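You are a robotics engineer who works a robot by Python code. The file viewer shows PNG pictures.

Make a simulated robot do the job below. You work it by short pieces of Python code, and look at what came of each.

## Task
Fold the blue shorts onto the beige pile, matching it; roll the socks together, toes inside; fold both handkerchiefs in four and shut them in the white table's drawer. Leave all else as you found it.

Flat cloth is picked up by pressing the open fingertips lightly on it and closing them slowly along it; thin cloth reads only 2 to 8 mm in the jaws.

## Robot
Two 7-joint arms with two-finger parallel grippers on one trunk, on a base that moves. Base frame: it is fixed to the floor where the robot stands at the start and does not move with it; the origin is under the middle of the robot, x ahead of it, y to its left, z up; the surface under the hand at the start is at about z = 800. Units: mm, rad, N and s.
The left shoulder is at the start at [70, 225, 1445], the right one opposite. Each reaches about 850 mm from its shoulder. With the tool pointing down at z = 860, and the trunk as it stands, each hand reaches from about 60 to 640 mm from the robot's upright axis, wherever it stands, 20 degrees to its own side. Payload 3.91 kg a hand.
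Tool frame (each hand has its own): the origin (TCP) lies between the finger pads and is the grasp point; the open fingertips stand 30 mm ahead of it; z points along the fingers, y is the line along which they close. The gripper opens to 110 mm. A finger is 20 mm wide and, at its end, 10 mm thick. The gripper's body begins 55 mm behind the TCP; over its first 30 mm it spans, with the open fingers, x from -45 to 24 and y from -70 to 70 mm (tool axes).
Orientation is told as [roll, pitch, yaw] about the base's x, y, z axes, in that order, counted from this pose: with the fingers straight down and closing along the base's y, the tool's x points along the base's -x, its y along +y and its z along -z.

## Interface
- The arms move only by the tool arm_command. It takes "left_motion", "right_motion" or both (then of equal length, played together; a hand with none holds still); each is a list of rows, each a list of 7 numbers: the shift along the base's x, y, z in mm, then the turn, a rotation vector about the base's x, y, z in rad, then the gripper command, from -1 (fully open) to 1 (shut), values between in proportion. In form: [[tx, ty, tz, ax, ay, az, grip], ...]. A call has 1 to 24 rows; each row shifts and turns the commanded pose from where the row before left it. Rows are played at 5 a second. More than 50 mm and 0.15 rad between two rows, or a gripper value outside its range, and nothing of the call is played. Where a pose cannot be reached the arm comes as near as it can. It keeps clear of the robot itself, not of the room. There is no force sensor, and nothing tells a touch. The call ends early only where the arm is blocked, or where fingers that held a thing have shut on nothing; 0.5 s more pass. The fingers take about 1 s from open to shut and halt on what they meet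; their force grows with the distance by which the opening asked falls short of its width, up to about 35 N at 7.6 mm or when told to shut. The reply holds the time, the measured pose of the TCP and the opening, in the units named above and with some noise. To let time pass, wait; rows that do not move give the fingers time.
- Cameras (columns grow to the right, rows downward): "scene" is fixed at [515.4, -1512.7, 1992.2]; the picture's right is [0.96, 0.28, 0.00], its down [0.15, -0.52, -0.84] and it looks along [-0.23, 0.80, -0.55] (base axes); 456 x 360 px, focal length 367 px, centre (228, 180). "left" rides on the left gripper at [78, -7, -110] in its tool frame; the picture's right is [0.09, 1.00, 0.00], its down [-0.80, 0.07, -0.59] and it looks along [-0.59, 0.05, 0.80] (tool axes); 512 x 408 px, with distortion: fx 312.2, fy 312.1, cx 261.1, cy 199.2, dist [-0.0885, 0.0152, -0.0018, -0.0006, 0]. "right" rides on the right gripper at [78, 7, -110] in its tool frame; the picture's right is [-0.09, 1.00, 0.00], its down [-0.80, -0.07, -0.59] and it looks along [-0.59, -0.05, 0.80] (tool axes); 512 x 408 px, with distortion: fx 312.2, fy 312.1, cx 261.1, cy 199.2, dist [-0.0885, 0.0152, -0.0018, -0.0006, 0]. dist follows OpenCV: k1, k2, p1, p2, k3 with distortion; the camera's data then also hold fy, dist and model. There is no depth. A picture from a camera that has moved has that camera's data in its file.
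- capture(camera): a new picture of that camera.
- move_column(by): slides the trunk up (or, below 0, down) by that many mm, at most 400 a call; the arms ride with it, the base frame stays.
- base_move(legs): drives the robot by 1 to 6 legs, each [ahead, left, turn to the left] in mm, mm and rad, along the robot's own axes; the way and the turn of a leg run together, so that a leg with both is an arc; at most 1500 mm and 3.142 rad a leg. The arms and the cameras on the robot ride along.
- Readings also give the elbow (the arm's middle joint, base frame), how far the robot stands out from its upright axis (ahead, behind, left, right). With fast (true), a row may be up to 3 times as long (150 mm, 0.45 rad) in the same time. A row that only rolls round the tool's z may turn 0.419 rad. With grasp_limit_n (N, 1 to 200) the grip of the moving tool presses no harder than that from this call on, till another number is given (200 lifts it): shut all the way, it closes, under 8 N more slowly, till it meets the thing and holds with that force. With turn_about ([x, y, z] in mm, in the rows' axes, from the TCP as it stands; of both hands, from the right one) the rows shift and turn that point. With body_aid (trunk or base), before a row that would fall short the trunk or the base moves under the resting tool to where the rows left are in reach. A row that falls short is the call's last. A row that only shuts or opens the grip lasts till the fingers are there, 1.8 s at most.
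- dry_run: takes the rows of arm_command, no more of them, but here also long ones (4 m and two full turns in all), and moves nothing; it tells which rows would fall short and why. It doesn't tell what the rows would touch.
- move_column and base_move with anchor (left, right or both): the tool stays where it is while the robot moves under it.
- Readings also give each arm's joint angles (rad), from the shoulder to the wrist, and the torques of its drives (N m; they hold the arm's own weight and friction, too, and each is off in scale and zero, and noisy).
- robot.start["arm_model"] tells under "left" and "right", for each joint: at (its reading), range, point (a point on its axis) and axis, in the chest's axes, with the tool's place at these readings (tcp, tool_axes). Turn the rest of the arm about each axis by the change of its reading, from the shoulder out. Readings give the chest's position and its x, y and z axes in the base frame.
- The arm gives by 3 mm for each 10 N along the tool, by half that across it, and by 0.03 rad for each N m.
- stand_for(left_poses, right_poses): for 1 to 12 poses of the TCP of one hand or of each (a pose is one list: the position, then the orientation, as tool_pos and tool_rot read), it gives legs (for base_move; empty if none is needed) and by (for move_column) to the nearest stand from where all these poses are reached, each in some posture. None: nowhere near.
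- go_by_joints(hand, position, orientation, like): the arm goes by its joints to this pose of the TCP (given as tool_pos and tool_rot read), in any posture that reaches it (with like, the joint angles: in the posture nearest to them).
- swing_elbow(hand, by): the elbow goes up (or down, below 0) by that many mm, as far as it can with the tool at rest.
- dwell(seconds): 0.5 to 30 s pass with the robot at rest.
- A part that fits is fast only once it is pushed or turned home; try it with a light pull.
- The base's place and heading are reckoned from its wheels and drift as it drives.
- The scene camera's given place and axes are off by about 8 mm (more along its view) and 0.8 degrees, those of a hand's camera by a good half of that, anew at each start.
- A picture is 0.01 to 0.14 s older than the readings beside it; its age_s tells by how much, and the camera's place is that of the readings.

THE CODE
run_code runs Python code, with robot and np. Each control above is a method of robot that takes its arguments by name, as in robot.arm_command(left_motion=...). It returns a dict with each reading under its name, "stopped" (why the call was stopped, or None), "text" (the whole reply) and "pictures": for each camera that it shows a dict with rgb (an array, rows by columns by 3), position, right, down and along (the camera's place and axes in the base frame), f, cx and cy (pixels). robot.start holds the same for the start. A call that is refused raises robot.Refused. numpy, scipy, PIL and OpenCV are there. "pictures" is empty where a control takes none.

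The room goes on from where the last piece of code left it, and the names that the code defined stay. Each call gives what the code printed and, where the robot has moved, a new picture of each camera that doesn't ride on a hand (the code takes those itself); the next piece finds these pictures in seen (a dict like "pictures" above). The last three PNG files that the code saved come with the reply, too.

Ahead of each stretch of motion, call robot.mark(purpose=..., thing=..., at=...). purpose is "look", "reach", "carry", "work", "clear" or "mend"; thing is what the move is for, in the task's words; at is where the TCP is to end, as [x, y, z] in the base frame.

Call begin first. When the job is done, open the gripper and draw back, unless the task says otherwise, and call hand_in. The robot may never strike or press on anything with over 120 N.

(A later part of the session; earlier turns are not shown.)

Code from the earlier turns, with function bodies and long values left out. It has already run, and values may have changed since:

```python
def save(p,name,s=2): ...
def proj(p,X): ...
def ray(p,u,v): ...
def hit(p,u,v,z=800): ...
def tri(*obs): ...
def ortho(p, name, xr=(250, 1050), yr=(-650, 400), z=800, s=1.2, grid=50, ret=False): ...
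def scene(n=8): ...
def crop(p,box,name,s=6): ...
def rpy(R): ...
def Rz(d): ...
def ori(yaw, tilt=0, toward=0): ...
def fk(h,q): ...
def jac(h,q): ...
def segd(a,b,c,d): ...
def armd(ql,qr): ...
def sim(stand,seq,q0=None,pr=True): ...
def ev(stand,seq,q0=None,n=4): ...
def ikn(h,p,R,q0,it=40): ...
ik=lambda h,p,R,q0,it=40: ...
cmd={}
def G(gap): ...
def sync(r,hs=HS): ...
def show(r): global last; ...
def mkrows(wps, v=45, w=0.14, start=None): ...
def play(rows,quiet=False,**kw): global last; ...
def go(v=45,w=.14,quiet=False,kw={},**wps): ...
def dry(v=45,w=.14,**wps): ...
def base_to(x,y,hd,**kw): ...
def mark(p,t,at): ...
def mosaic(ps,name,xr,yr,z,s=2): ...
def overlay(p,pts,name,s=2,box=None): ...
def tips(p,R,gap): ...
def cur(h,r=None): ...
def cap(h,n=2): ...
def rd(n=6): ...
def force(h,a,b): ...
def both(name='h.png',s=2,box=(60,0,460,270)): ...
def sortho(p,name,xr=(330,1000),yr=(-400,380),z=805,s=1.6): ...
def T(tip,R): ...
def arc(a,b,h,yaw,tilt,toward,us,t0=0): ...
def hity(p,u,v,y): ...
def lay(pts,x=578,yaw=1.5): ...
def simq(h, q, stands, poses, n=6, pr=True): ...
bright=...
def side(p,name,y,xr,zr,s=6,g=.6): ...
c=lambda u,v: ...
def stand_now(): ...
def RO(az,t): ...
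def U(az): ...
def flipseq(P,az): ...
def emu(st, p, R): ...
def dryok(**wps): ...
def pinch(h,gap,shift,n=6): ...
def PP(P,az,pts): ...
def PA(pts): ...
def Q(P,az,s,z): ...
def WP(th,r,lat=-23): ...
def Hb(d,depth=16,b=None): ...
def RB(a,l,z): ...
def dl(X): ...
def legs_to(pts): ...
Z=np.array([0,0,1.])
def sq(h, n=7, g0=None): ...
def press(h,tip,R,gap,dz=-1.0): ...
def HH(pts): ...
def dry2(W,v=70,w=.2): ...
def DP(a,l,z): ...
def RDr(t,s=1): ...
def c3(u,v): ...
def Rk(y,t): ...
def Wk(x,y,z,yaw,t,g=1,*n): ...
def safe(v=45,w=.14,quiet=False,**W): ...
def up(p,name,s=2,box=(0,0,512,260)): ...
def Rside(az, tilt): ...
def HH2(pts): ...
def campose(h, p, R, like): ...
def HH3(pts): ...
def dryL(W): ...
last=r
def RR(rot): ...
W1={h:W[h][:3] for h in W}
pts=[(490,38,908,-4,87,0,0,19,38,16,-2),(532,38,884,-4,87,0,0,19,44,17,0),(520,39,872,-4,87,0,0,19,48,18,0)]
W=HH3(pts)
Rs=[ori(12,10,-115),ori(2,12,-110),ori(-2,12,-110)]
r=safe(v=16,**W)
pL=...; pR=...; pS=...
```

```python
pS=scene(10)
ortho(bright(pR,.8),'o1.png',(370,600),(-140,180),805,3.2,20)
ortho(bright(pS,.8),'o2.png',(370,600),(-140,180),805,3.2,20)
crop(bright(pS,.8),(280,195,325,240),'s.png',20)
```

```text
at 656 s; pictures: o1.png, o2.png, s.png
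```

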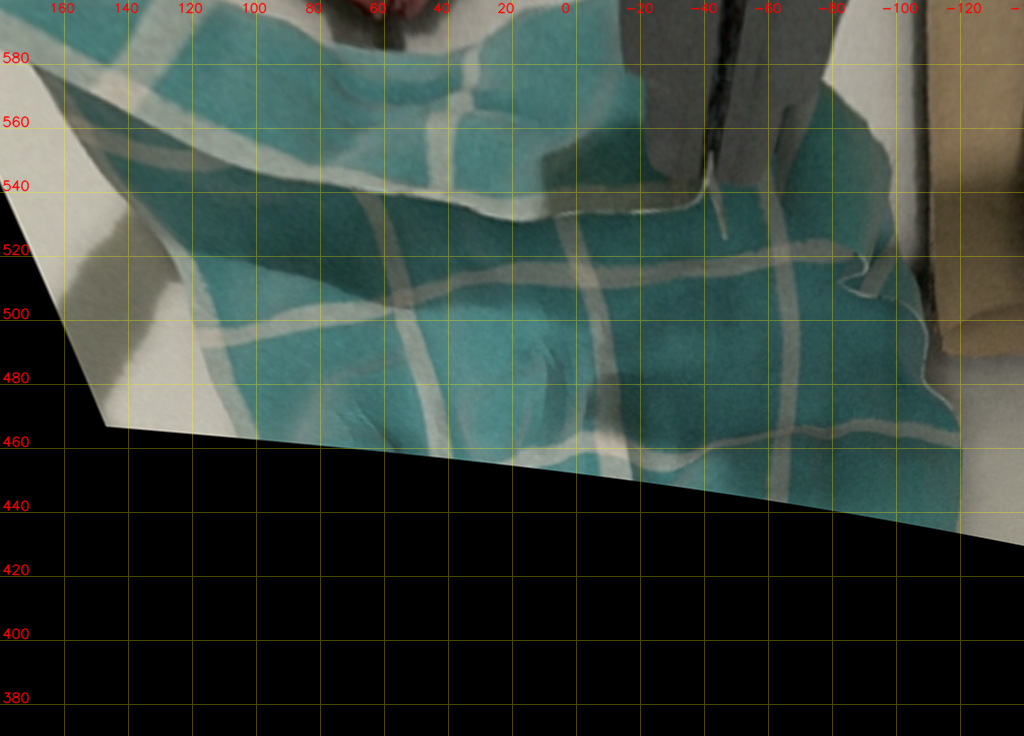

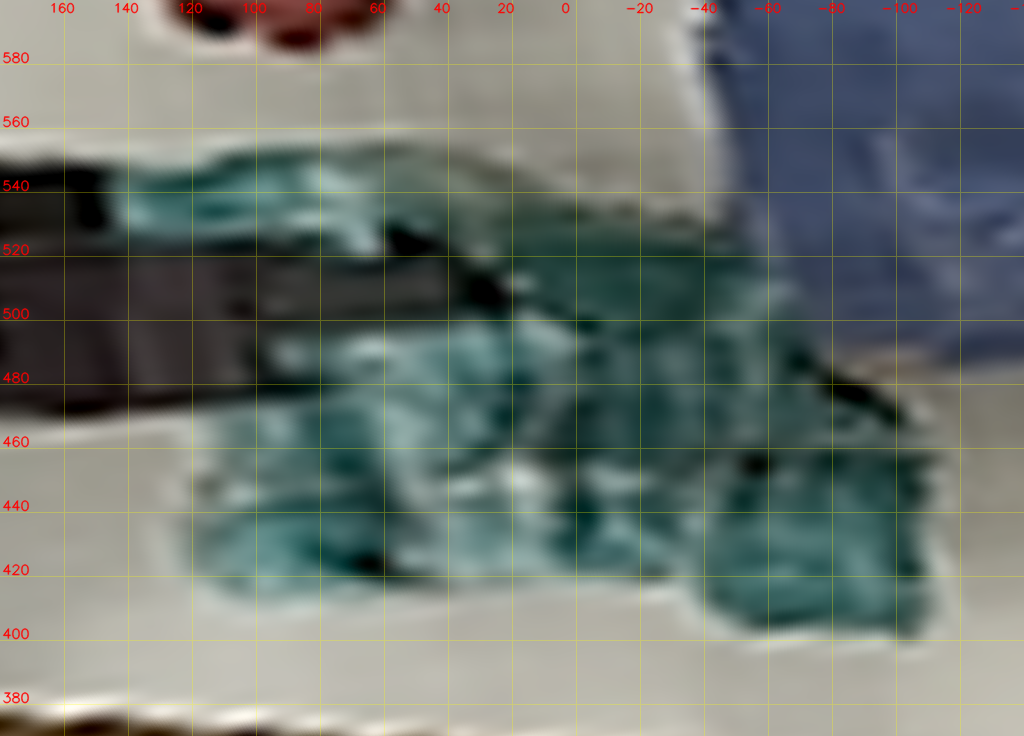

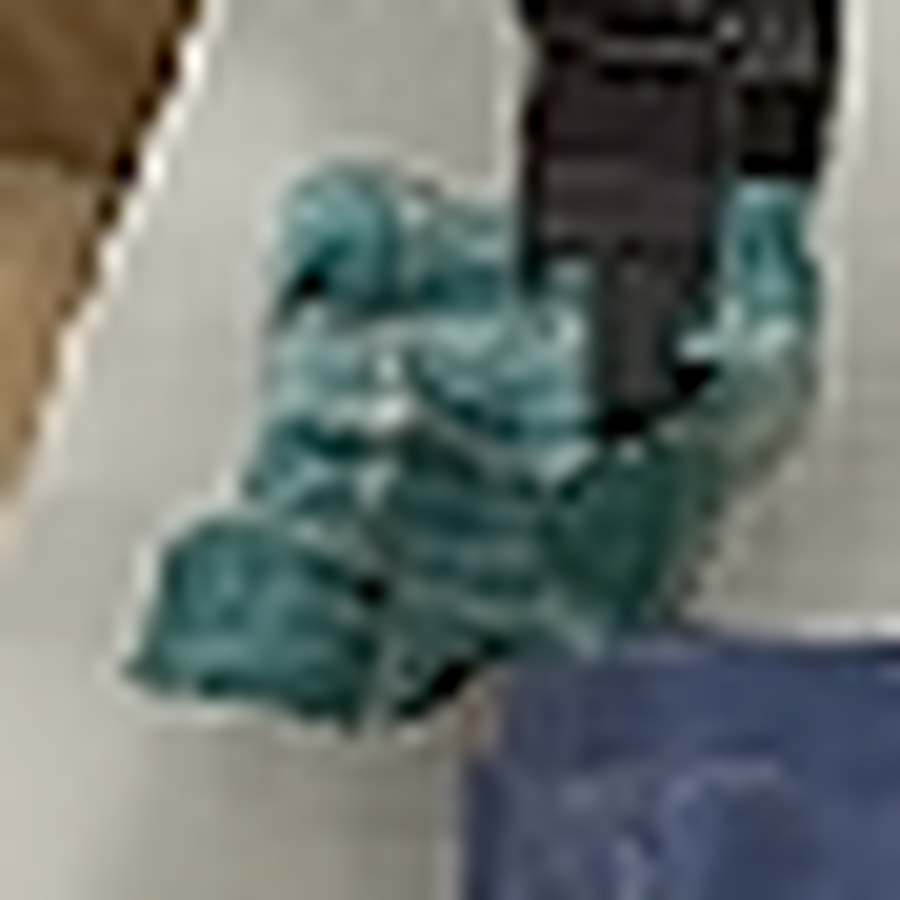

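```python
def HT(pts):
    # (x,y,z,az,half,oL,bL,dx,dz, yawR,leanR,towardR)
    W=HH3([(x,y,z,a,hf,0,0,oL,bL,dx,dz) for x,y,z,a,hf,oL,bL,dx,dz,*_ in pts])
    W['right']=[(T(w[0]+30*w[1][:,2],ori(*p[9:12])),ori(*p[9:12]),None) for w,p in zip(W['right'],pts)];return W
for xb in (305,315):
 for bL in (5,15):
  for yR in (8,20):
    pts=[(470,46,945,-4,88,14,35,16,0, 5,12,-105),(395,52,1012,-4,88,12,18,15,0, yR,12,-100),(xb+15,58,1018,-4,88,10,bL,15,0, yR,12,-90),(xb,58,975,-4,88,10,bL,15,0, yR,12,-90),
         (375,56,958,-4,88,10,20,15,0, yR,12,-95),(445,52,922,-4,88,12,32,16,0, 5,12,-100),(512,48,884,-4,88,14,44,17,0, 0,12,-105)]
    print(xb,bL,yR,end=' ');dryL(HT(pts))
```

```text
305 5 8 7 every row is in reach
305 5 20 7 every row is in reach
305 15 8 7 every row is in reach
305 15 20 7 every row is in reach
315 5 8 7 every row is in reach
315 5 20 7 every row is in reach
315 15 8 7 every row is in reach
315 15 20 7 every row is in reach
at 656 s; pictures: scene
```

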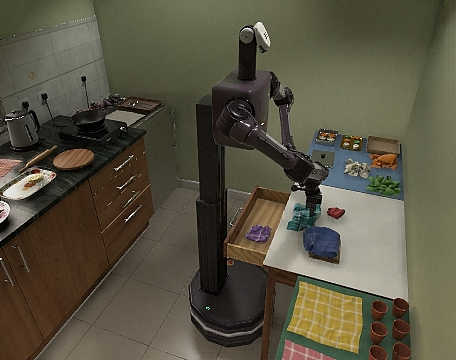

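```python
pts=[(470,46,945,-4,88,14,35,16,0, 5,12,-105),(400,52,1018,-4,88,12,18,15,0, 8,12,-100),(322,58,1025,-4,88,10,10,15,0, 8,12,-90),(302,58,1005,-4,88,10,8,15,0, 8,12,-90)]
W=HT(pts)
mark('mend','teal handkerchief',W['right'][-1][0])
r=safe(v=24,**W)
if r:
    pR=cap('right',1);pL=cap('left',1);pS=scene(2)
    up(pR,'r.png');up(pL,'l.png');crop(pS,(240,150,340,250),'s.png',8)
```

```text
t 664.6 stopped None base [123.5, -95.4, -0.08] chest [122.5, -92.0, 1445.3]
  left [ 320.3  149.4 1035.8] rpy [  8.6 -10.1 -95.3] gap 1.8 err [ 0.9 -0.8  1.5] 0.5 q [-1.03  0.46  0.47  2.48 -1.28 -0.76 -0.12] tq [-3.28  3.01  2.68  5.65  0.1   0.06  0.03]
  right [ 295.   -35.7 1035.9] rpy [11.6 -2.   7.8] gap 2.0 err [-0.9  0.3  1.6] 0.5 q [-0.35  0.15 -0.89  2.13 -0.61 -1.65  1.26] tq [ 0.63 -4.46 -2.57  7.15 -0.05  0.16  0.07]
at 665 s; pictures: scene, r.png, l.png, s.png
```

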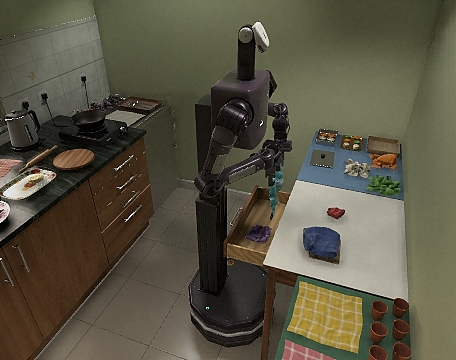

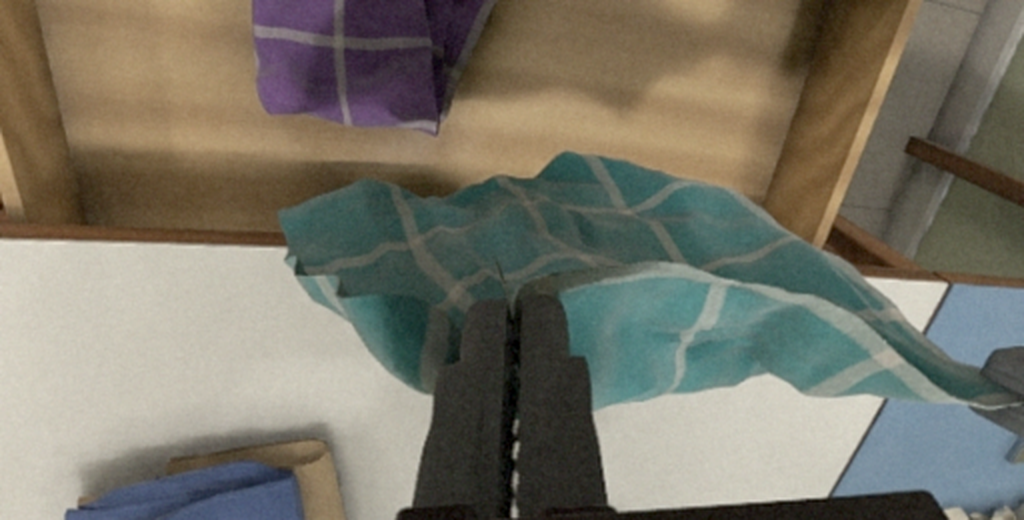

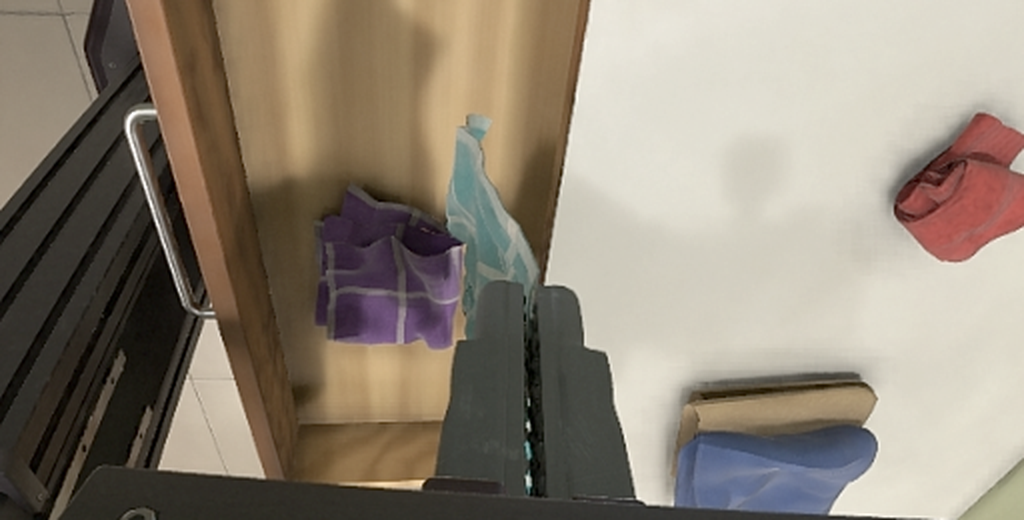

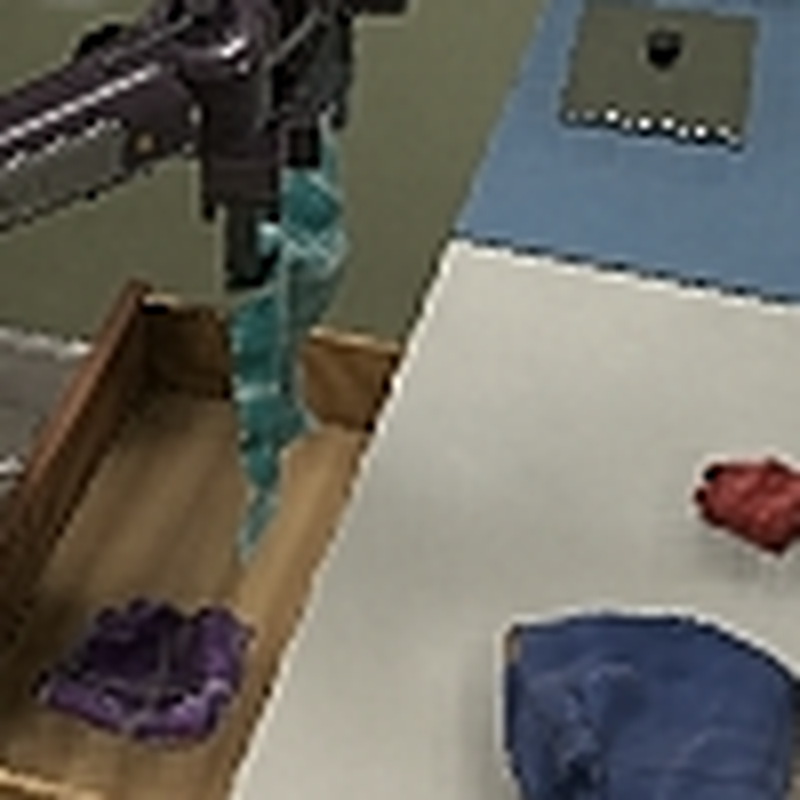

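```python
pts=[(325,58,965,-4,88,10,12,15,0, 6,14,-100),(385,56,945,-4,88,10,22,15,0, 4,14,-105),(455,53,915,-4,88,12,33,16,0, 0,14,-105),(520,50,884,-4,88,14,44,17,0, -3,12,-105),(508,51,874,-4,88,14,47,17,0,-4,12,-105)]
W=HT(pts)
mark('work','teal handkerchief',W['right'][-1][0])
r=safe(v=20,**W)
if r:
    pR=cap('right',2);pL=cap('left',2);pS=scene(8)
    up(pR,'r.png');crop(bright(pS,.8),(275,190,330,240),'s.png',16);ortho(bright(pR,.8),'o1.png',(370,600),(-140,180),805,3.2,20)
```

```text
t 669.4 stopped None base [123.5, -95.4, -0.08] chest [124.0, -92.3, 1445.0]
  left [510.5 145.  895.9] rpy [  48.2   -9.6 -104.4] gap 1.8 err [ 0.1 -1.3  2. ] 0.3 q [-0.61  0.28  0.12  1.71 -0.39 -0.19 -1.21] tq [ 0.61  3.05  2.41  6.94  0.19  0.69 -0.01]
  right [498.7 -43.6 904.5] rpy [11.6 -2.9 -3.8] gap 2.0 err [-1.5 -0.8  1.2] 0.8 q [ 0.08 -0.04 -0.66  1.38 -0.5  -1.27  1.13] tq [ 8.9  -5.74 -0.11  7.26 -0.1   0.25  0.02]
at 669 s; pictures: scene, r.png, s.png, o1.png
```

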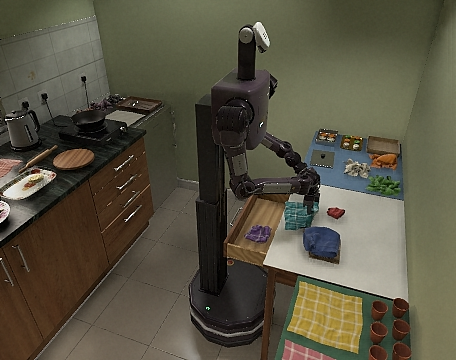

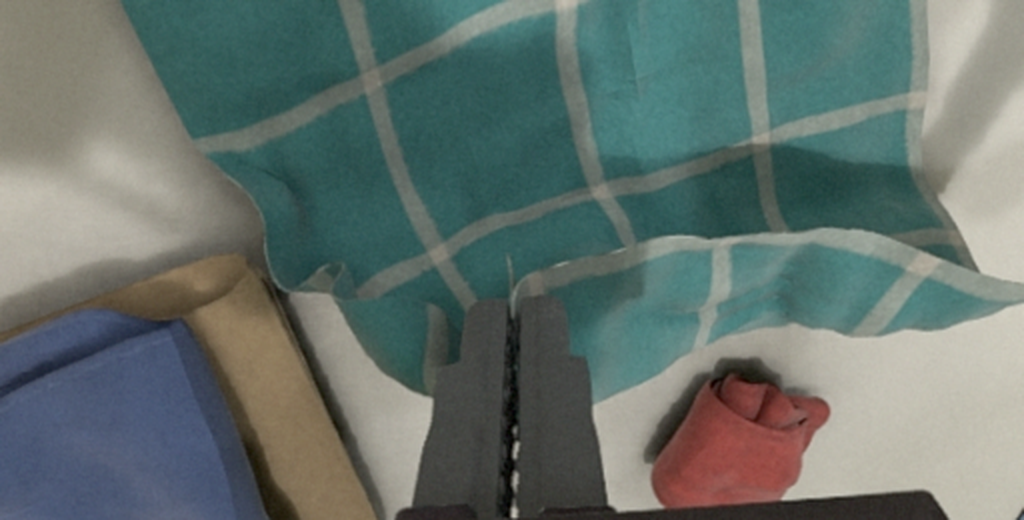

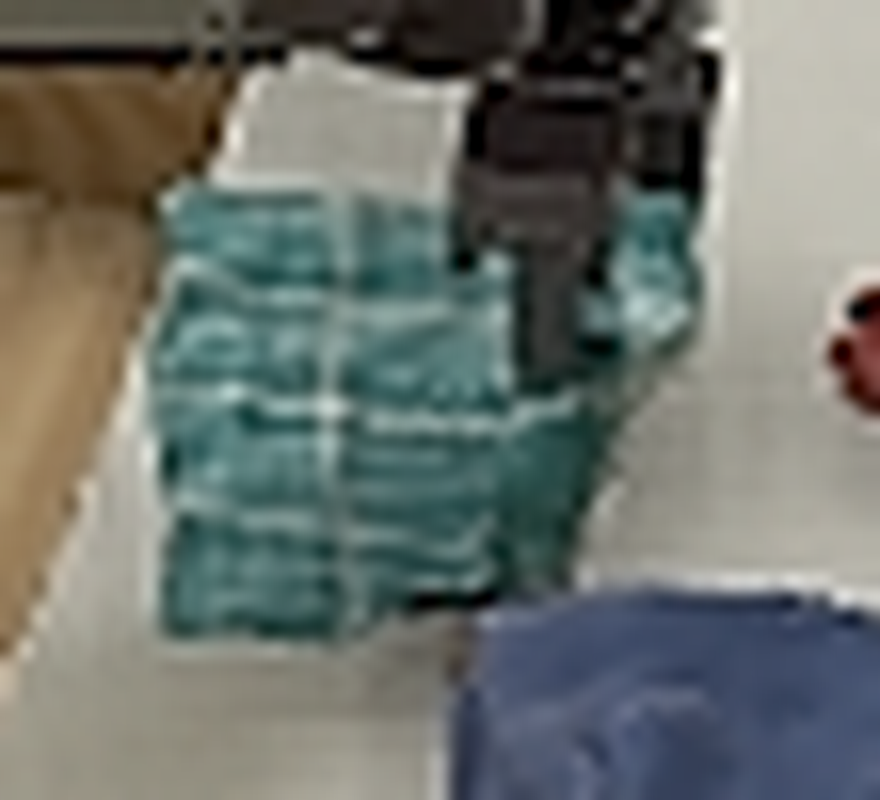

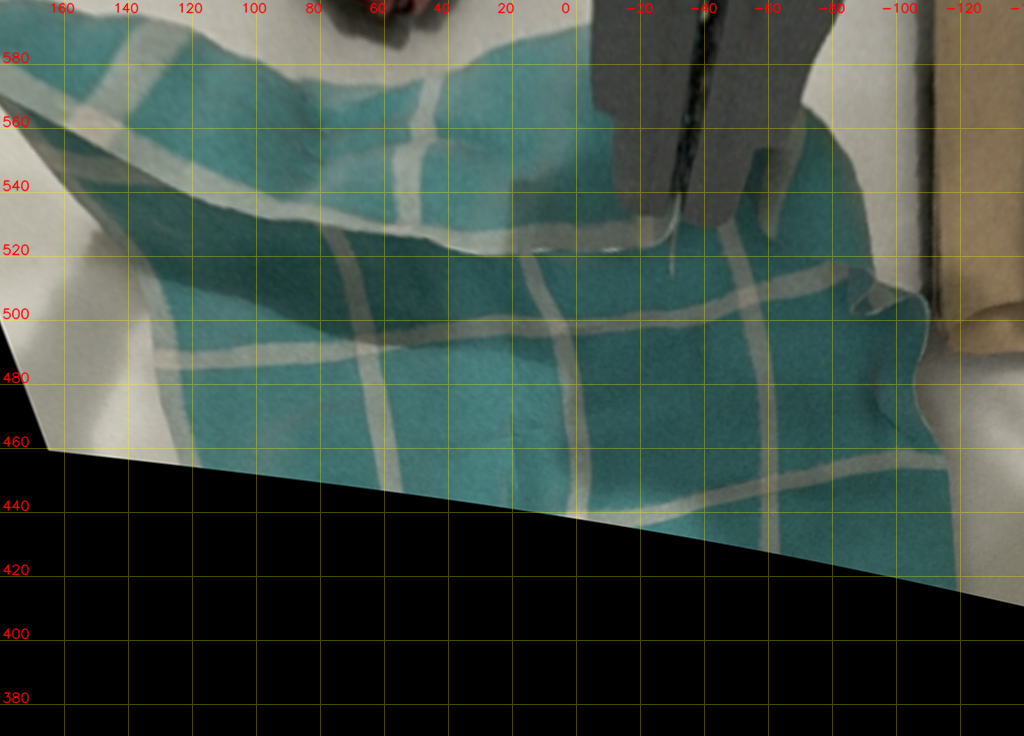

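```python
pts=[(503,38,874,3,87.5,15,48,14,0, 3,10,-100),(472,28,868,7,87.5,16,50,13,0, 7,8,-90),(432,22,850,7.3,87.5,17,52,12,1, 7.3,6,-85),(404,18,830,7.3,87.5,17,54,12,2, 7.3,5,-85)]
W=HT(pts)
r=safe(v=18,**W)
if r:
    pR=cap('right',2);pL=cap('left',2);pS=scene(8)
    up(pR,'r.png');up(pL,'l.png');ortho(bright(pR,.8),'o1.png',(340,570),(-150,170),803,3.2,20)
```

```text
t 672.0 stopped None base [123.5, -95.4, -0.08] chest [123.2, -92.6, 1445.1]
  left [380.8 111.  851.1] rpy [ 55.1 -10.  -96.5] gap 1.8 err [ 0.2 -1.1  2.2] 0.2 q [-0.86  0.07  0.03  1.61 -0.14  0.23 -1.4 ] tq [-4.75  1.03  0.59  5.98 -0.17  0.73  0.01]
  right [414.2 -71.5 861.4] rpy [ 5.  -0.5  7.5] gap 2.0 err [-1.1 -0.1  1.5] 0.4 q [ 0.02  0.11 -0.84  1.44 -0.53 -1.26  1.15] tq [ 5.91 -4.87  0.59  6.86 -0.14 -0.02 -0.05]
at 672 s; pictures: scene, r.png, l.png, o1.png
```

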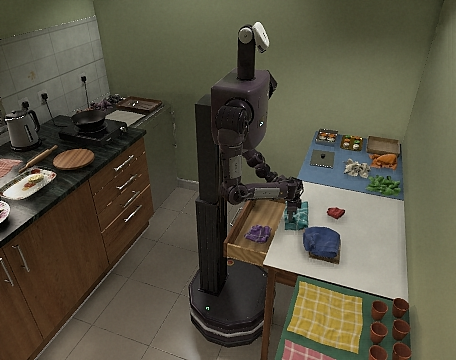

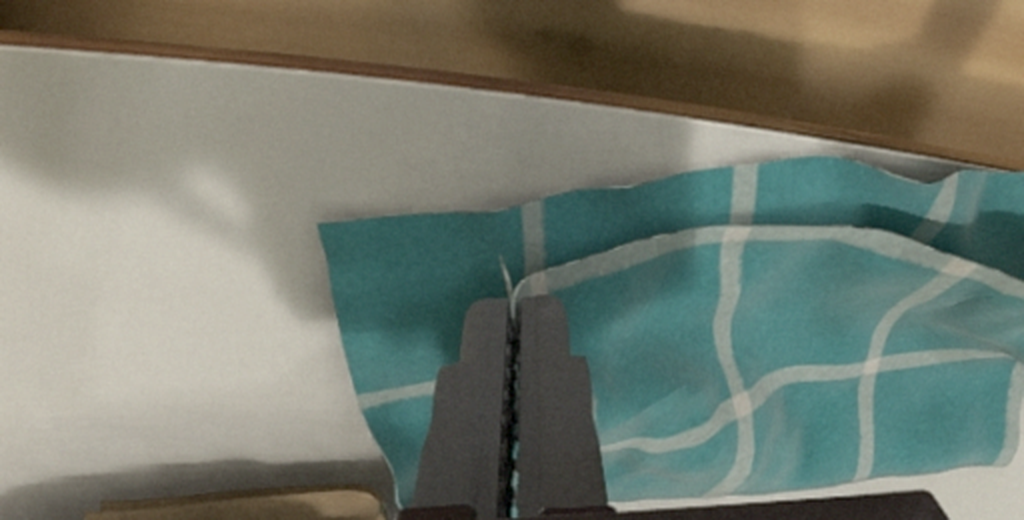

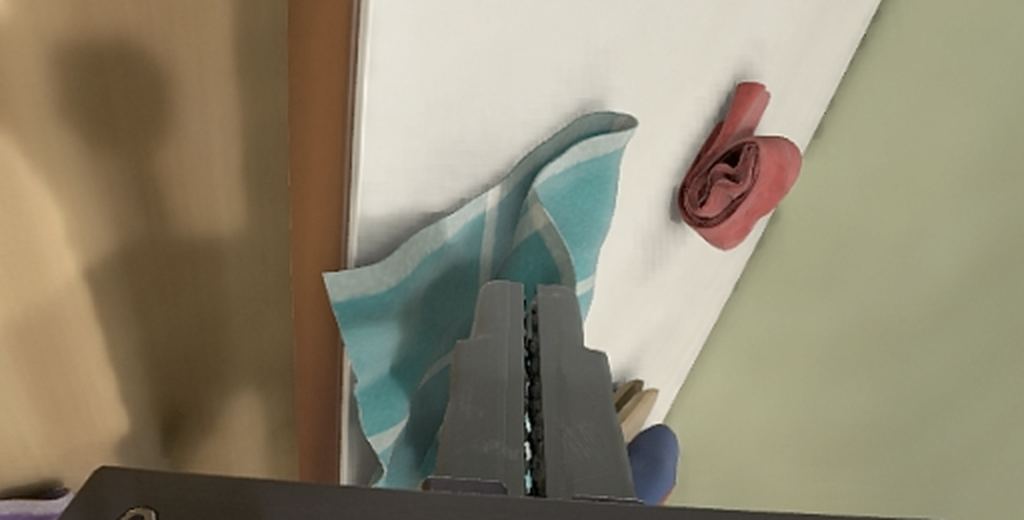

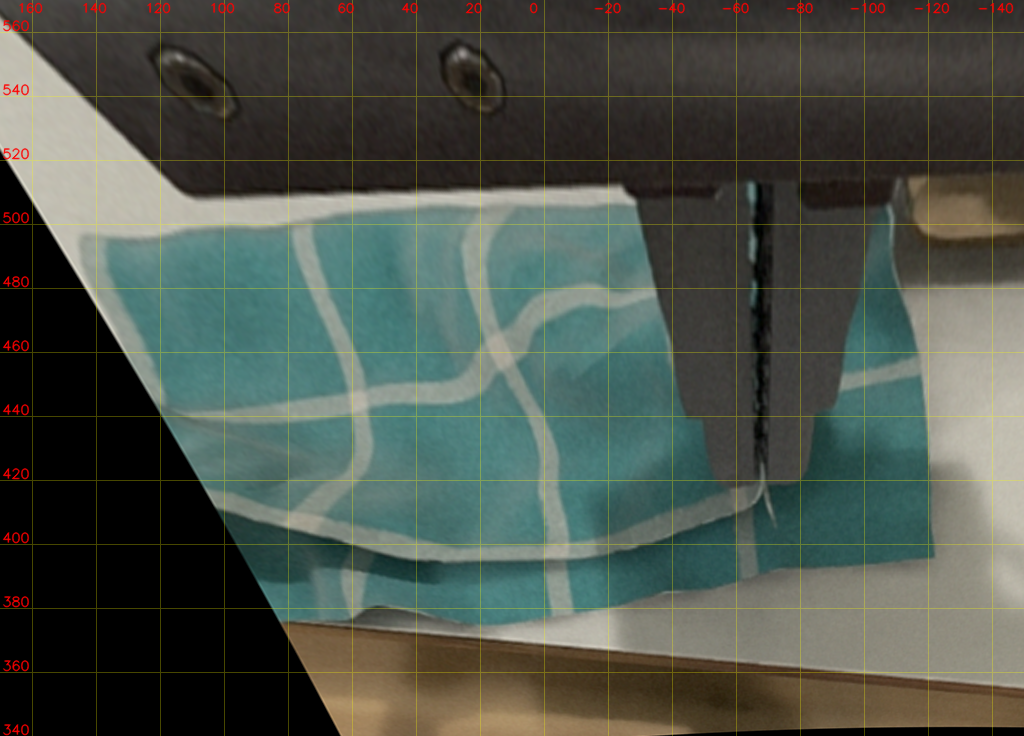

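```python
B=hit(pL,161.5,136,803);print(B)
tl=B+21*U(7)-14*U(97);tl[2]=812.5;tr=np.array([401,-68.5,805.0])
RL=HT([(0,0,0,7.3,87,17,56,0,0,0,0,0)])['left'][0][1];Rr=ori(7.3,2,-85)
print(tl,np.linalg.norm(tl-tr))
r=safe(v=12,left=[(T(tl,RL)-[0,0,1.5],RL,None,3)],right=[(T(tr,Rr)-[-1,0,1.2],Rr,None,3)])
if r:
    pR=cap('right',2);pL=cap('left',2)
    up(pR,'r.png');up(pL,'l.png')
```

```text
[367.63 121.07 803.  ]
[390.18 109.73 812.5 ] 178.71538280904514
t 673.7 stopped None base [123.5, -95.4, -0.08] chest [123.2, -92.8, 1445.1]
  left [365.6 114.8 828.4] rpy [ 57.5  -9.4 -96.9] gap 1.8 err [ 0.1 -0.6  1.4] 0.4 q [-0.83  0.07  0.02  1.48 -0.13  0.36 -1.42] tq [-5.43  1.02  0.55  5.07 -0.13  0.84  0.01]
  right [400.7 -69.9 835.1] rpy [ 2.1 -0.2  7.5] gap 2.0 err [-1.4 -0.4  1.3] 0.3 q [ 0.06  0.12 -0.96  1.35 -0.43 -1.23  1.16] tq [ 6.02 -4.68  0.56  6.85 -0.11  0.02  0.  ]
at 674 s; pictures: scene, r.png, l.png
```

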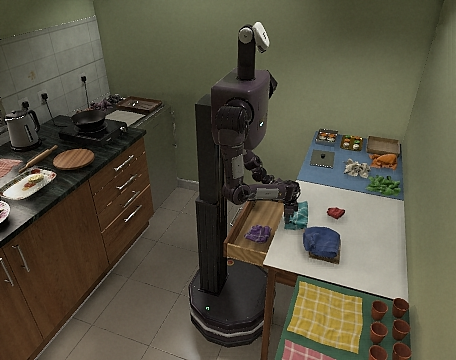

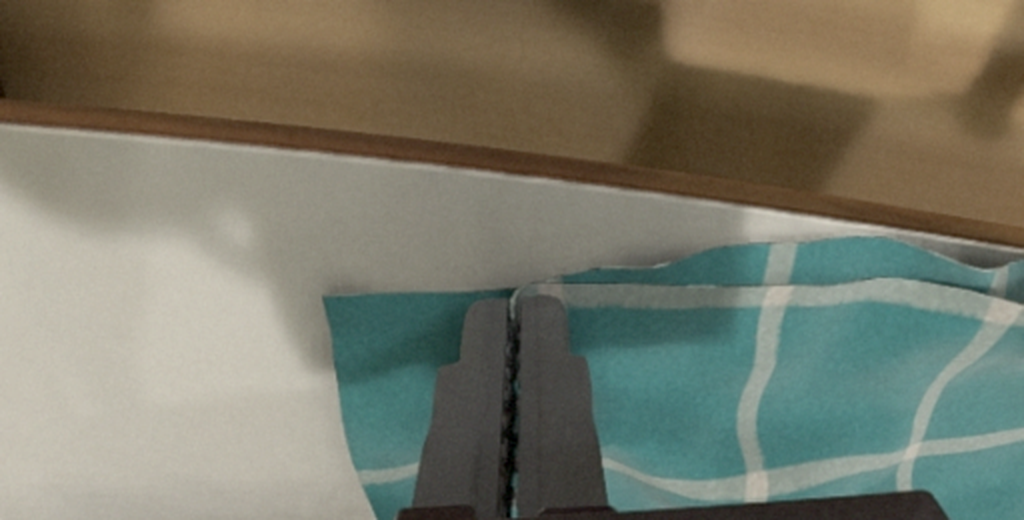

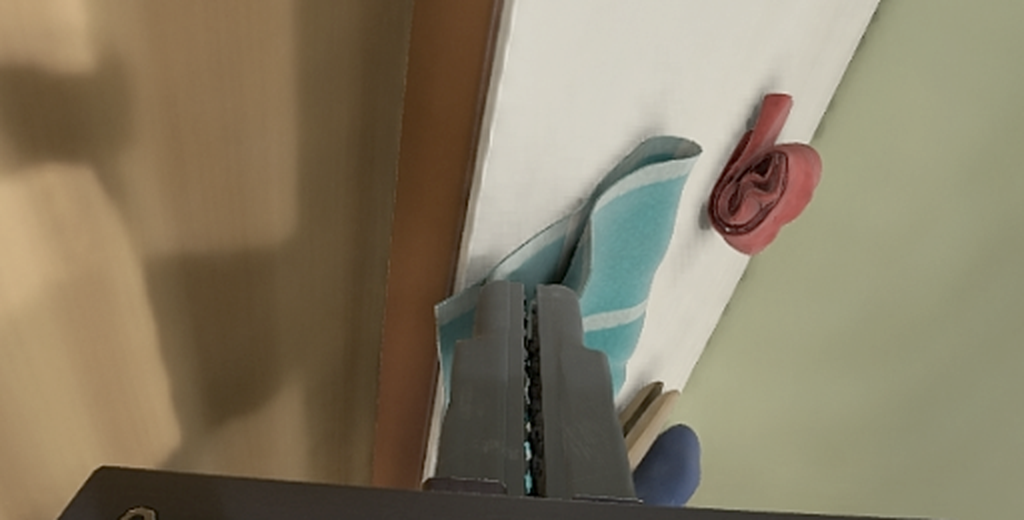

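```python
R7=ori(7.3);n7=U(97.3);pr=T([401.5,-68.5,801.3],R7)
pl=cmd['left'][0].copy();RL=cmd['left'][1];zl=RL[:,2];yl=RL[:,1]
W=dict(right=[(pr,R7,None,2),(pr-24*n7,R7,G(50),8),(None,None,None,2),(pr-24*n7+Z*30,R7,None,2),None],
       left=[None,(pl+5.5*yl,None,G(14),4),None,(pl+6*yl-25*zl,None,None,3),(pl+14*yl-50*zl,None,G(24),2)])
mark('clear','teal handkerchief',pl-50*zl)
r=safe(v=30,quiet=True,**W)
Rh=ori(-20,14,150);Rr=ori(7,12,-100)
W=dict(left=[((335,140,910),ori(-60,40,160),G(50)),((385,100,965),Rh,G(90))],right=[((410,-130,910),Rr,G(50)),((420,-190,965),Rr,G(50))])
r=safe(v=40,**W)
pR=cap('right',2);pL=cap('left',2)
up(pR,'r.png');up(pL,'l.png');ortho(bright(pL,.8),'o1.png',(340,570),(-150,170),804,3.2,20)
```

```text
t 681.0 stopped None base [123.5, -95.4, -0.08] chest [123.0, -93.6, 1444.4]
  left [385.3  98.4 967.4] rpy [ -2.2 -13.9 -19.7] gap 90.2 err [ 0.3 -1.6  2.4] 0.3 q [-0.84 -0.18  0.18  2.25 -0.45 -1.17 -0.09] tq [-2.94 -1.04 -0.03  8.13 -0.2   0.28 -0.05]
  right [ 418.7 -190.5  966.2] rpy [11.2 -3.9  7. ] gap 49.9 err [-1.3 -0.5  1.2] 0.6 q [-0.37 -0.15 -0.05  1.94 -1.14 -1.51  0.92] tq [ 3.85 -3.04 -2.5   7.16 -0.06  0.09  0.02]
at 681 s; pictures: scene, r.png, l.png, o1.png
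```

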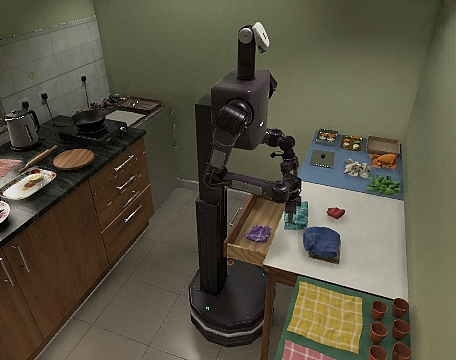

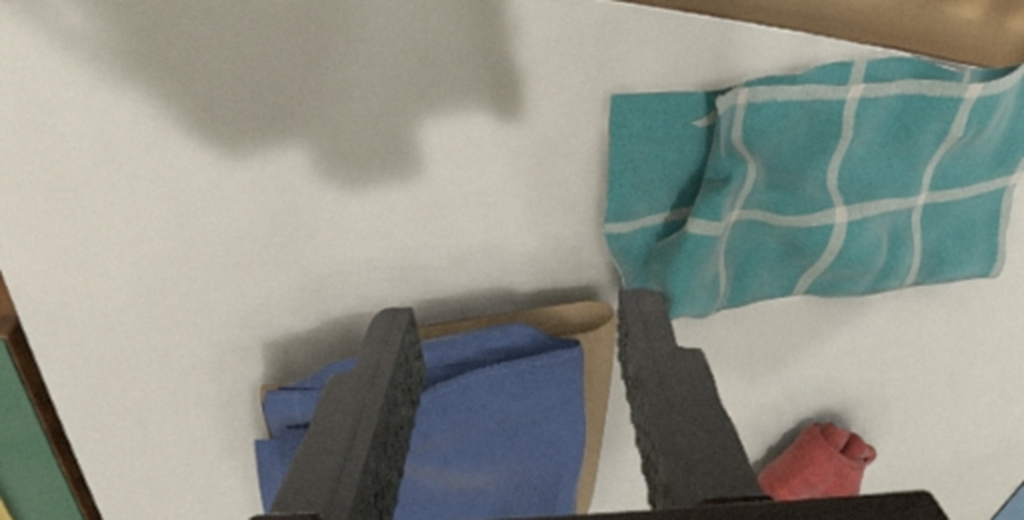

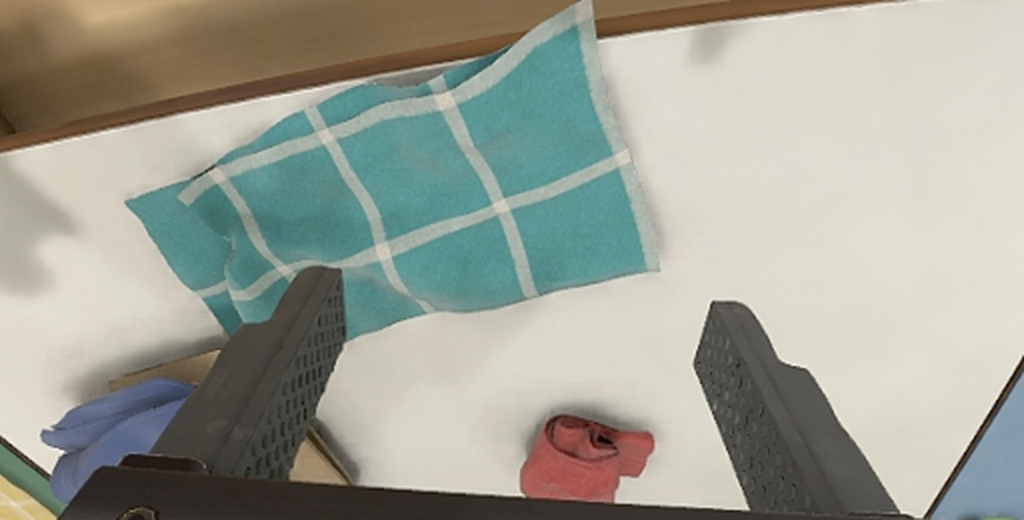

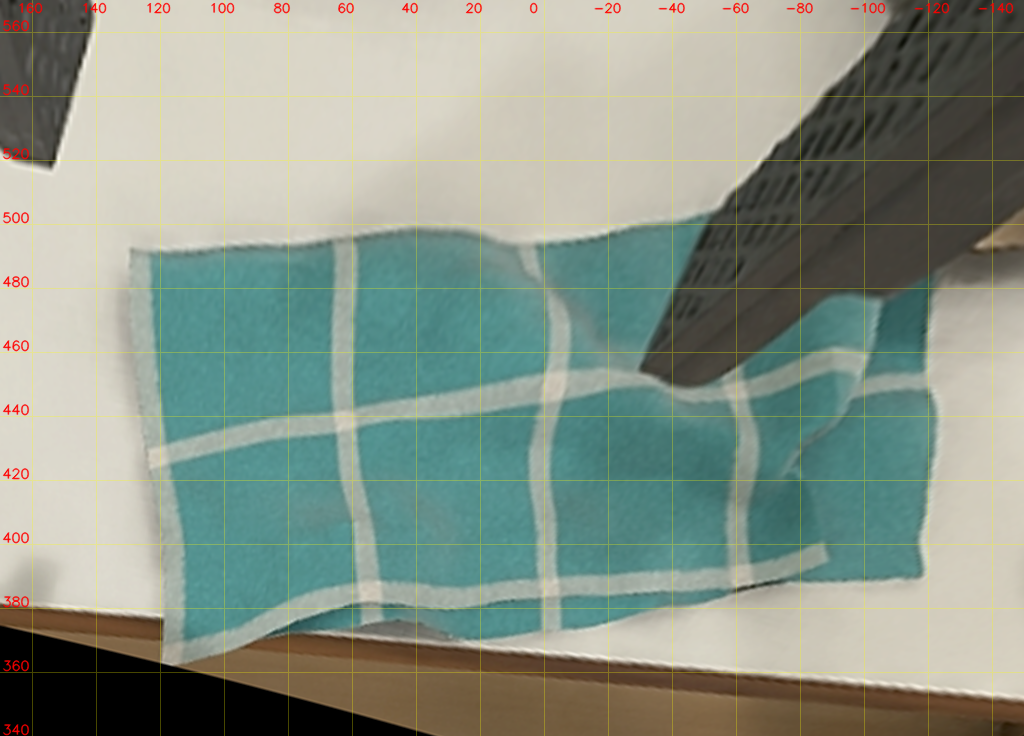

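```python
print(tri((pR,346,61.5),(pL,89,100.5)),tri((pR,305.5,48),(pL,62.5,101.5)))
mark('work','teal handkerchief',(408,-70,832))
r=safe(v=35,right=[(T((405,-95,870),R7),R7,G(24)),(T((405,-72,835),R7),R7,G(20),2)],left=[((392,125,965),Rh,None)])
pR=cap('right',2);pL=cap('left',2)
crop(bright(pR,.8),(140,60,400,260),'r.png',4);crop(bright(pL,.8),(0,40,200,200),'l.png',5)
```

```text
(array([398.85, -84.89, 810.2 ]), [array([-0.3, -4.7]), array([2.2, 3.7])]) (array([ 392.8 , -119.47,  802.5 ]), [array([-0.2, -1.5]), array([0.7, 1.1])])
t 683.1 stopped None base [123.5, -95.4, -0.08] chest [124.1, -92.6, 1444.3]
  left [392.  124.7 966.6] rpy [ -2.2 -13.9 -19.8] gap 90.2 err [-0.  -0.3  1.6] 0.3 q [-0.75 -0.14  0.34  2.22 -0.82 -1.15  0.2 ] tq [-1.73 -0.36  0.48  7.66 -0.08  0.13  0.01]
  right [404.5 -72.5 865.9] rpy [-0.1 -0.1  7.4] gap 19.8 err [-0.5 -0.5  0.9] 0.2 q [ 0.07  0.13 -0.94  1.44 -0.6  -1.34  1.32] tq [ 5.87 -4.09  0.99  7.11 -0.12  0.08 -0.08]
at 683 s; pictures: scene, r.png, l.png
```

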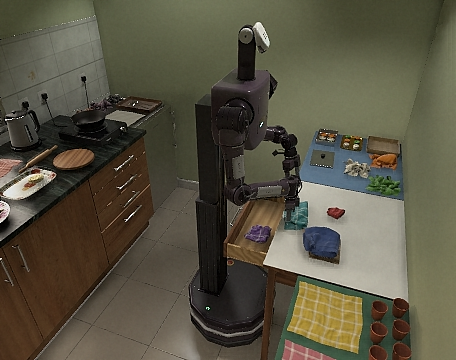

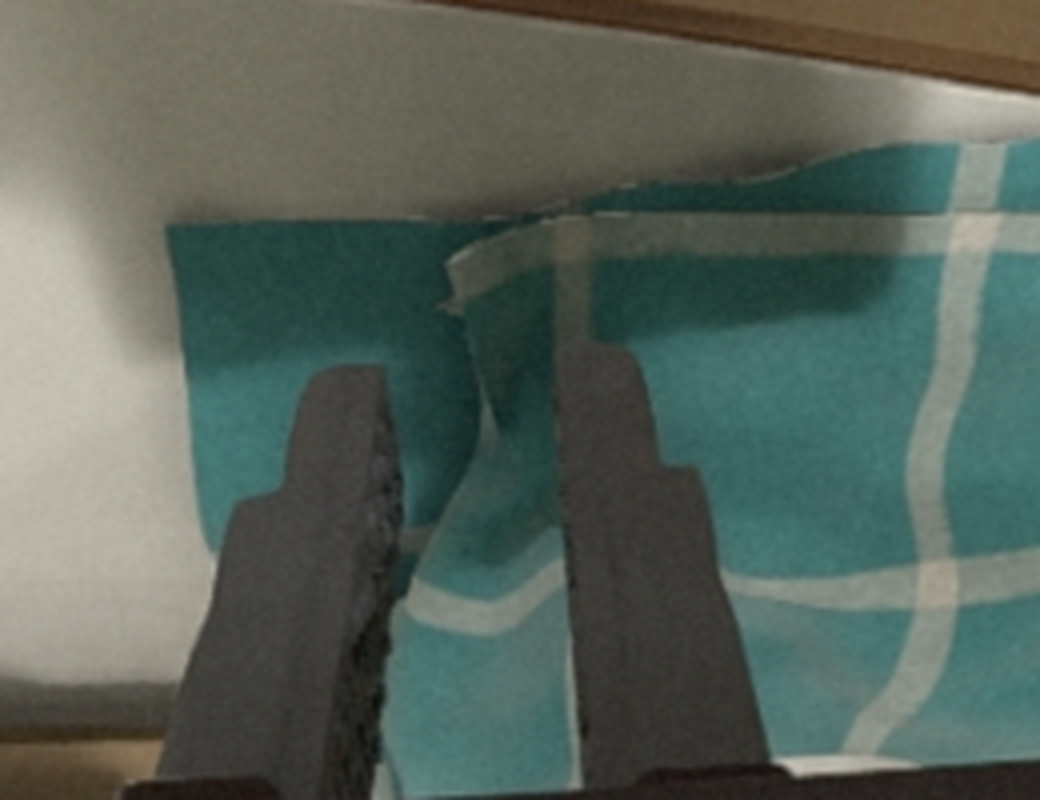

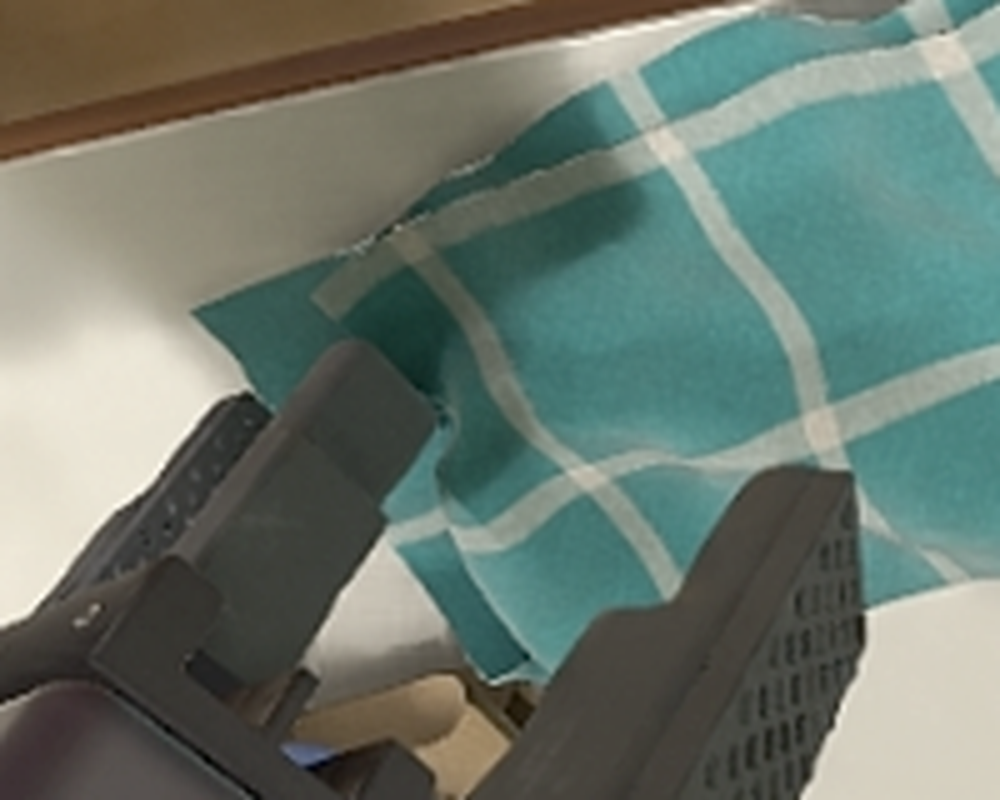

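```python
R3=ori(3.5);tipM=np.array([445,2.5,802.6]);Rr=ori(0,14,-110)
mark('reach','teal handkerchief',T(tipM,R3))
W=dict(right=[((405,-150,930),Rr,G(40)),((400,-290,985),Rr,G(40))],left=[((410,85,935),ori(-8,8,150),G(90)),(T(tipM+Z*50+[-5,12,0],R3),R3,None),(T(tipM+Z*18,R3),R3,None)])
Rd=RDr(42,1)
dryL(dict(left=W['left']+[(T(tipM,R3),R3,None),(T((400,0,915),RDr(6,1)),RDr(6,1),None),(T(DP(274,-10,860),RDr(30,1)),RDr(30,1),None),(T(DP(272,15,775),Rd),Rd,None),(T(DP(272,115,703),Rd),Rd,None)],right=W['right']))
r=safe(v=40,quiet=True,**W)
if r:
    r=press('left',tipM,R3,90)
    pL=cap('left',2);up(pL,'l.png')
```

```text
8 every row is in reach
t 686.7 stopped None base [123.5, -95.4, -0.08] chest [124.1, -94.9, 1445.0]
  left [445.3   1.1 831.5] rpy [ 0.2 -0.2  3.6] gap 90.2 err [ 0.1 -2.3  2.1] 0.3 q [-0.27  0.14 -0.4   1.56 -0.04 -1.25  0.61] tq [ 2.1  -1.61  0.26  6.94 -0.14 -0.16 -0.02]
  right [ 399.1 -291.7  986.6] rpy [13.1 -5.  -0.2] gap 39.6 err [-0.9 -1.7  1.6] 0.4 q [-0.23  0.64 -0.23  2.08 -1.44 -0.84  1.85] tq [5.26 4.4  3.36 5.57 0.22 0.21 0.01]
[-0.13 -0.15 -2.23]
at 687 s; pictures: scene, l.png
```

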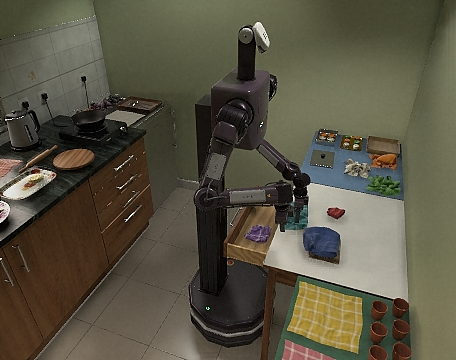

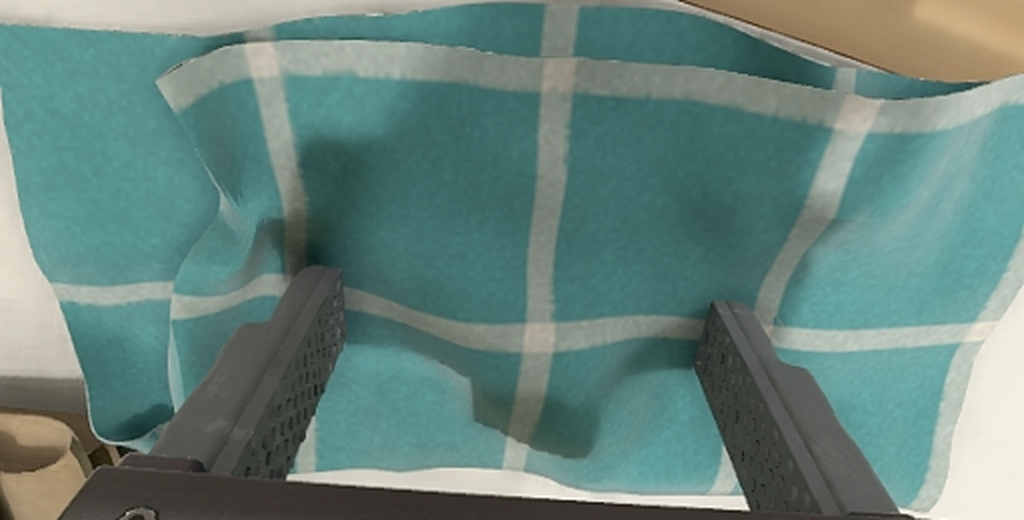

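```python
mark('work','teal handkerchief',T(tipM,R3))
r0=last
r=go(left=[(cmd['left'][0]+[0,1.0,-1.0],None,None,1),(None,None,G(24),12),(None,None,None,1)]);print(force('left',r0,r))
pL=cap('left',2);up(pL,'l.png')
```

```text
t 692.7 stopped None base [123.5, -95.4, -0.08] chest [124.0, -95.1, 1445.0]
  left [445.5   1.9 831.3] rpy [0.1 0.  3.7] gap 23.1 err [ 0.3 -2.5  2.9] 0.3 q [-0.28  0.14 -0.39  1.56 -0.05 -1.25  0.61] tq [ 2.15 -0.53 -0.34  6.02 -0.03 -0.13 -0.01]
  right [ 399.2 -291.8  986.6] rpy [13.1 -5.  -0.3] gap 39.6 err [-0.8 -1.8  1.6] 0.4 q [-0.22  0.64 -0.23  2.08 -1.44 -0.84  1.85] tq [ 4.68  4.7   3.32  5.95  0.22  0.22 -0.01]
[ 0.85  0.31 -3.24]
at 693 s; pictures: scene, l.png
```

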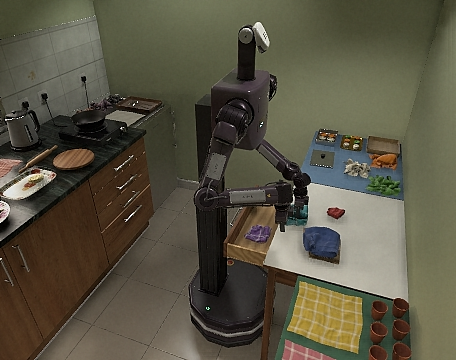

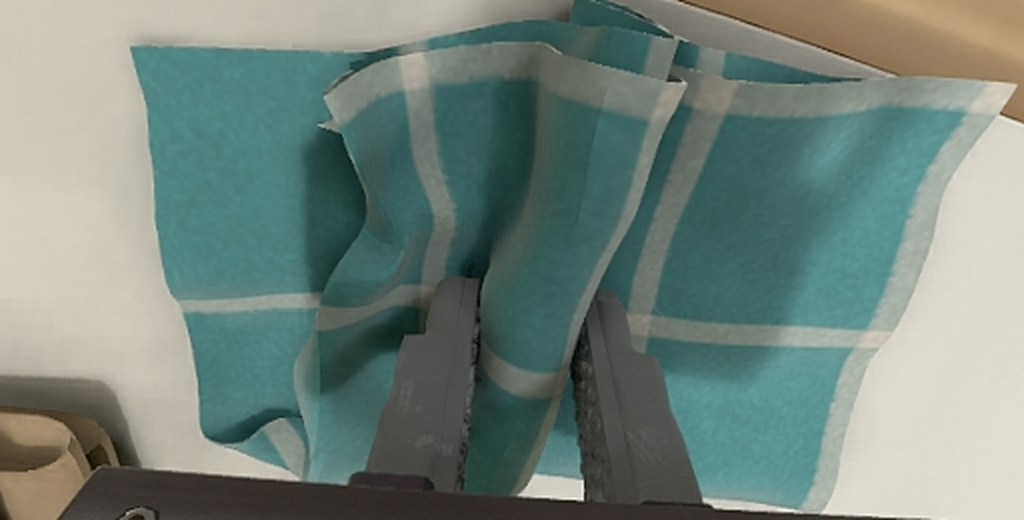

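```python
r=go(left=[(cmd['left'][0]+[0,0,1.5],None,G(12),3),(cmd['left'][0]+[0,0,4],None,1,3),(None,None,1,2)])
if r['left_finger_gap']<5:
    Ra=RDr(3,1)
    mark('carry','teal handkerchief',T(DP(272,115,703),Rd))
    r=safe(v=22,left=[(T((444,2,860),R3),R3,None),(T((425,0,902),R3),R3,None),(T((385,-4,915),Ra),Ra,None)])
pL=cap('left',1);pS=scene(3);up(pL,'l.png');crop(pS,(240,150,340,250),'s.png',8)
```

```text
t 696.9 stopped None base [123.5, -95.4, -0.08] chest [124.3, -95.0, 1445.0]
  left [444.6   3.4 833.8] rpy [0.4 0.  3.7] gap 2.6 err [-0.6 -1.   1.4] 0.5 q [-0.28  0.14 -0.4   1.57 -0.04 -1.26  0.61] tq [ 2.8  -0.99  0.34  7.41 -0.06 -0.03 -0.03]
  right [ 399.2 -291.8  986.6] rpy [13.1 -5.  -0.3] gap 39.6 err [-0.8 -1.8  1.6] 0.4 q [-0.22  0.64 -0.23  2.08 -1.44 -0.84  1.85] tq [4.91 4.46 3.37 5.73 0.25 0.24 0.  ]
t 699.0 stopped None base [123.5, -95.4, -0.08] chest [122.9, -94.7, 1445.0]
  left [385.1  -3.3 946.6] rpy [-2.7 -0.2 -5.3] gap 2.6 err [-0.  -0.9  1.6] 0.4 q [-0.54  0.21 -0.39  2.07 -0.1  -1.47  0.52] tq [ 0.59 -1.13 -0.16  7.62 -0.2  -0.11 -0.08]
  right [ 399.  -291.7  986.6] rpy [13.1 -5.  -0.3] gap 39.6 err [-1.  -1.7  1.6] 0.4 q [-0.22  0.64 -0.23  2.08 -1.44 -0.84  1.85] tq [5.6  4.06 3.17 5.56 0.13 0.25 0.04]
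at 700 s; pictures: scene, l.png, s.png
```

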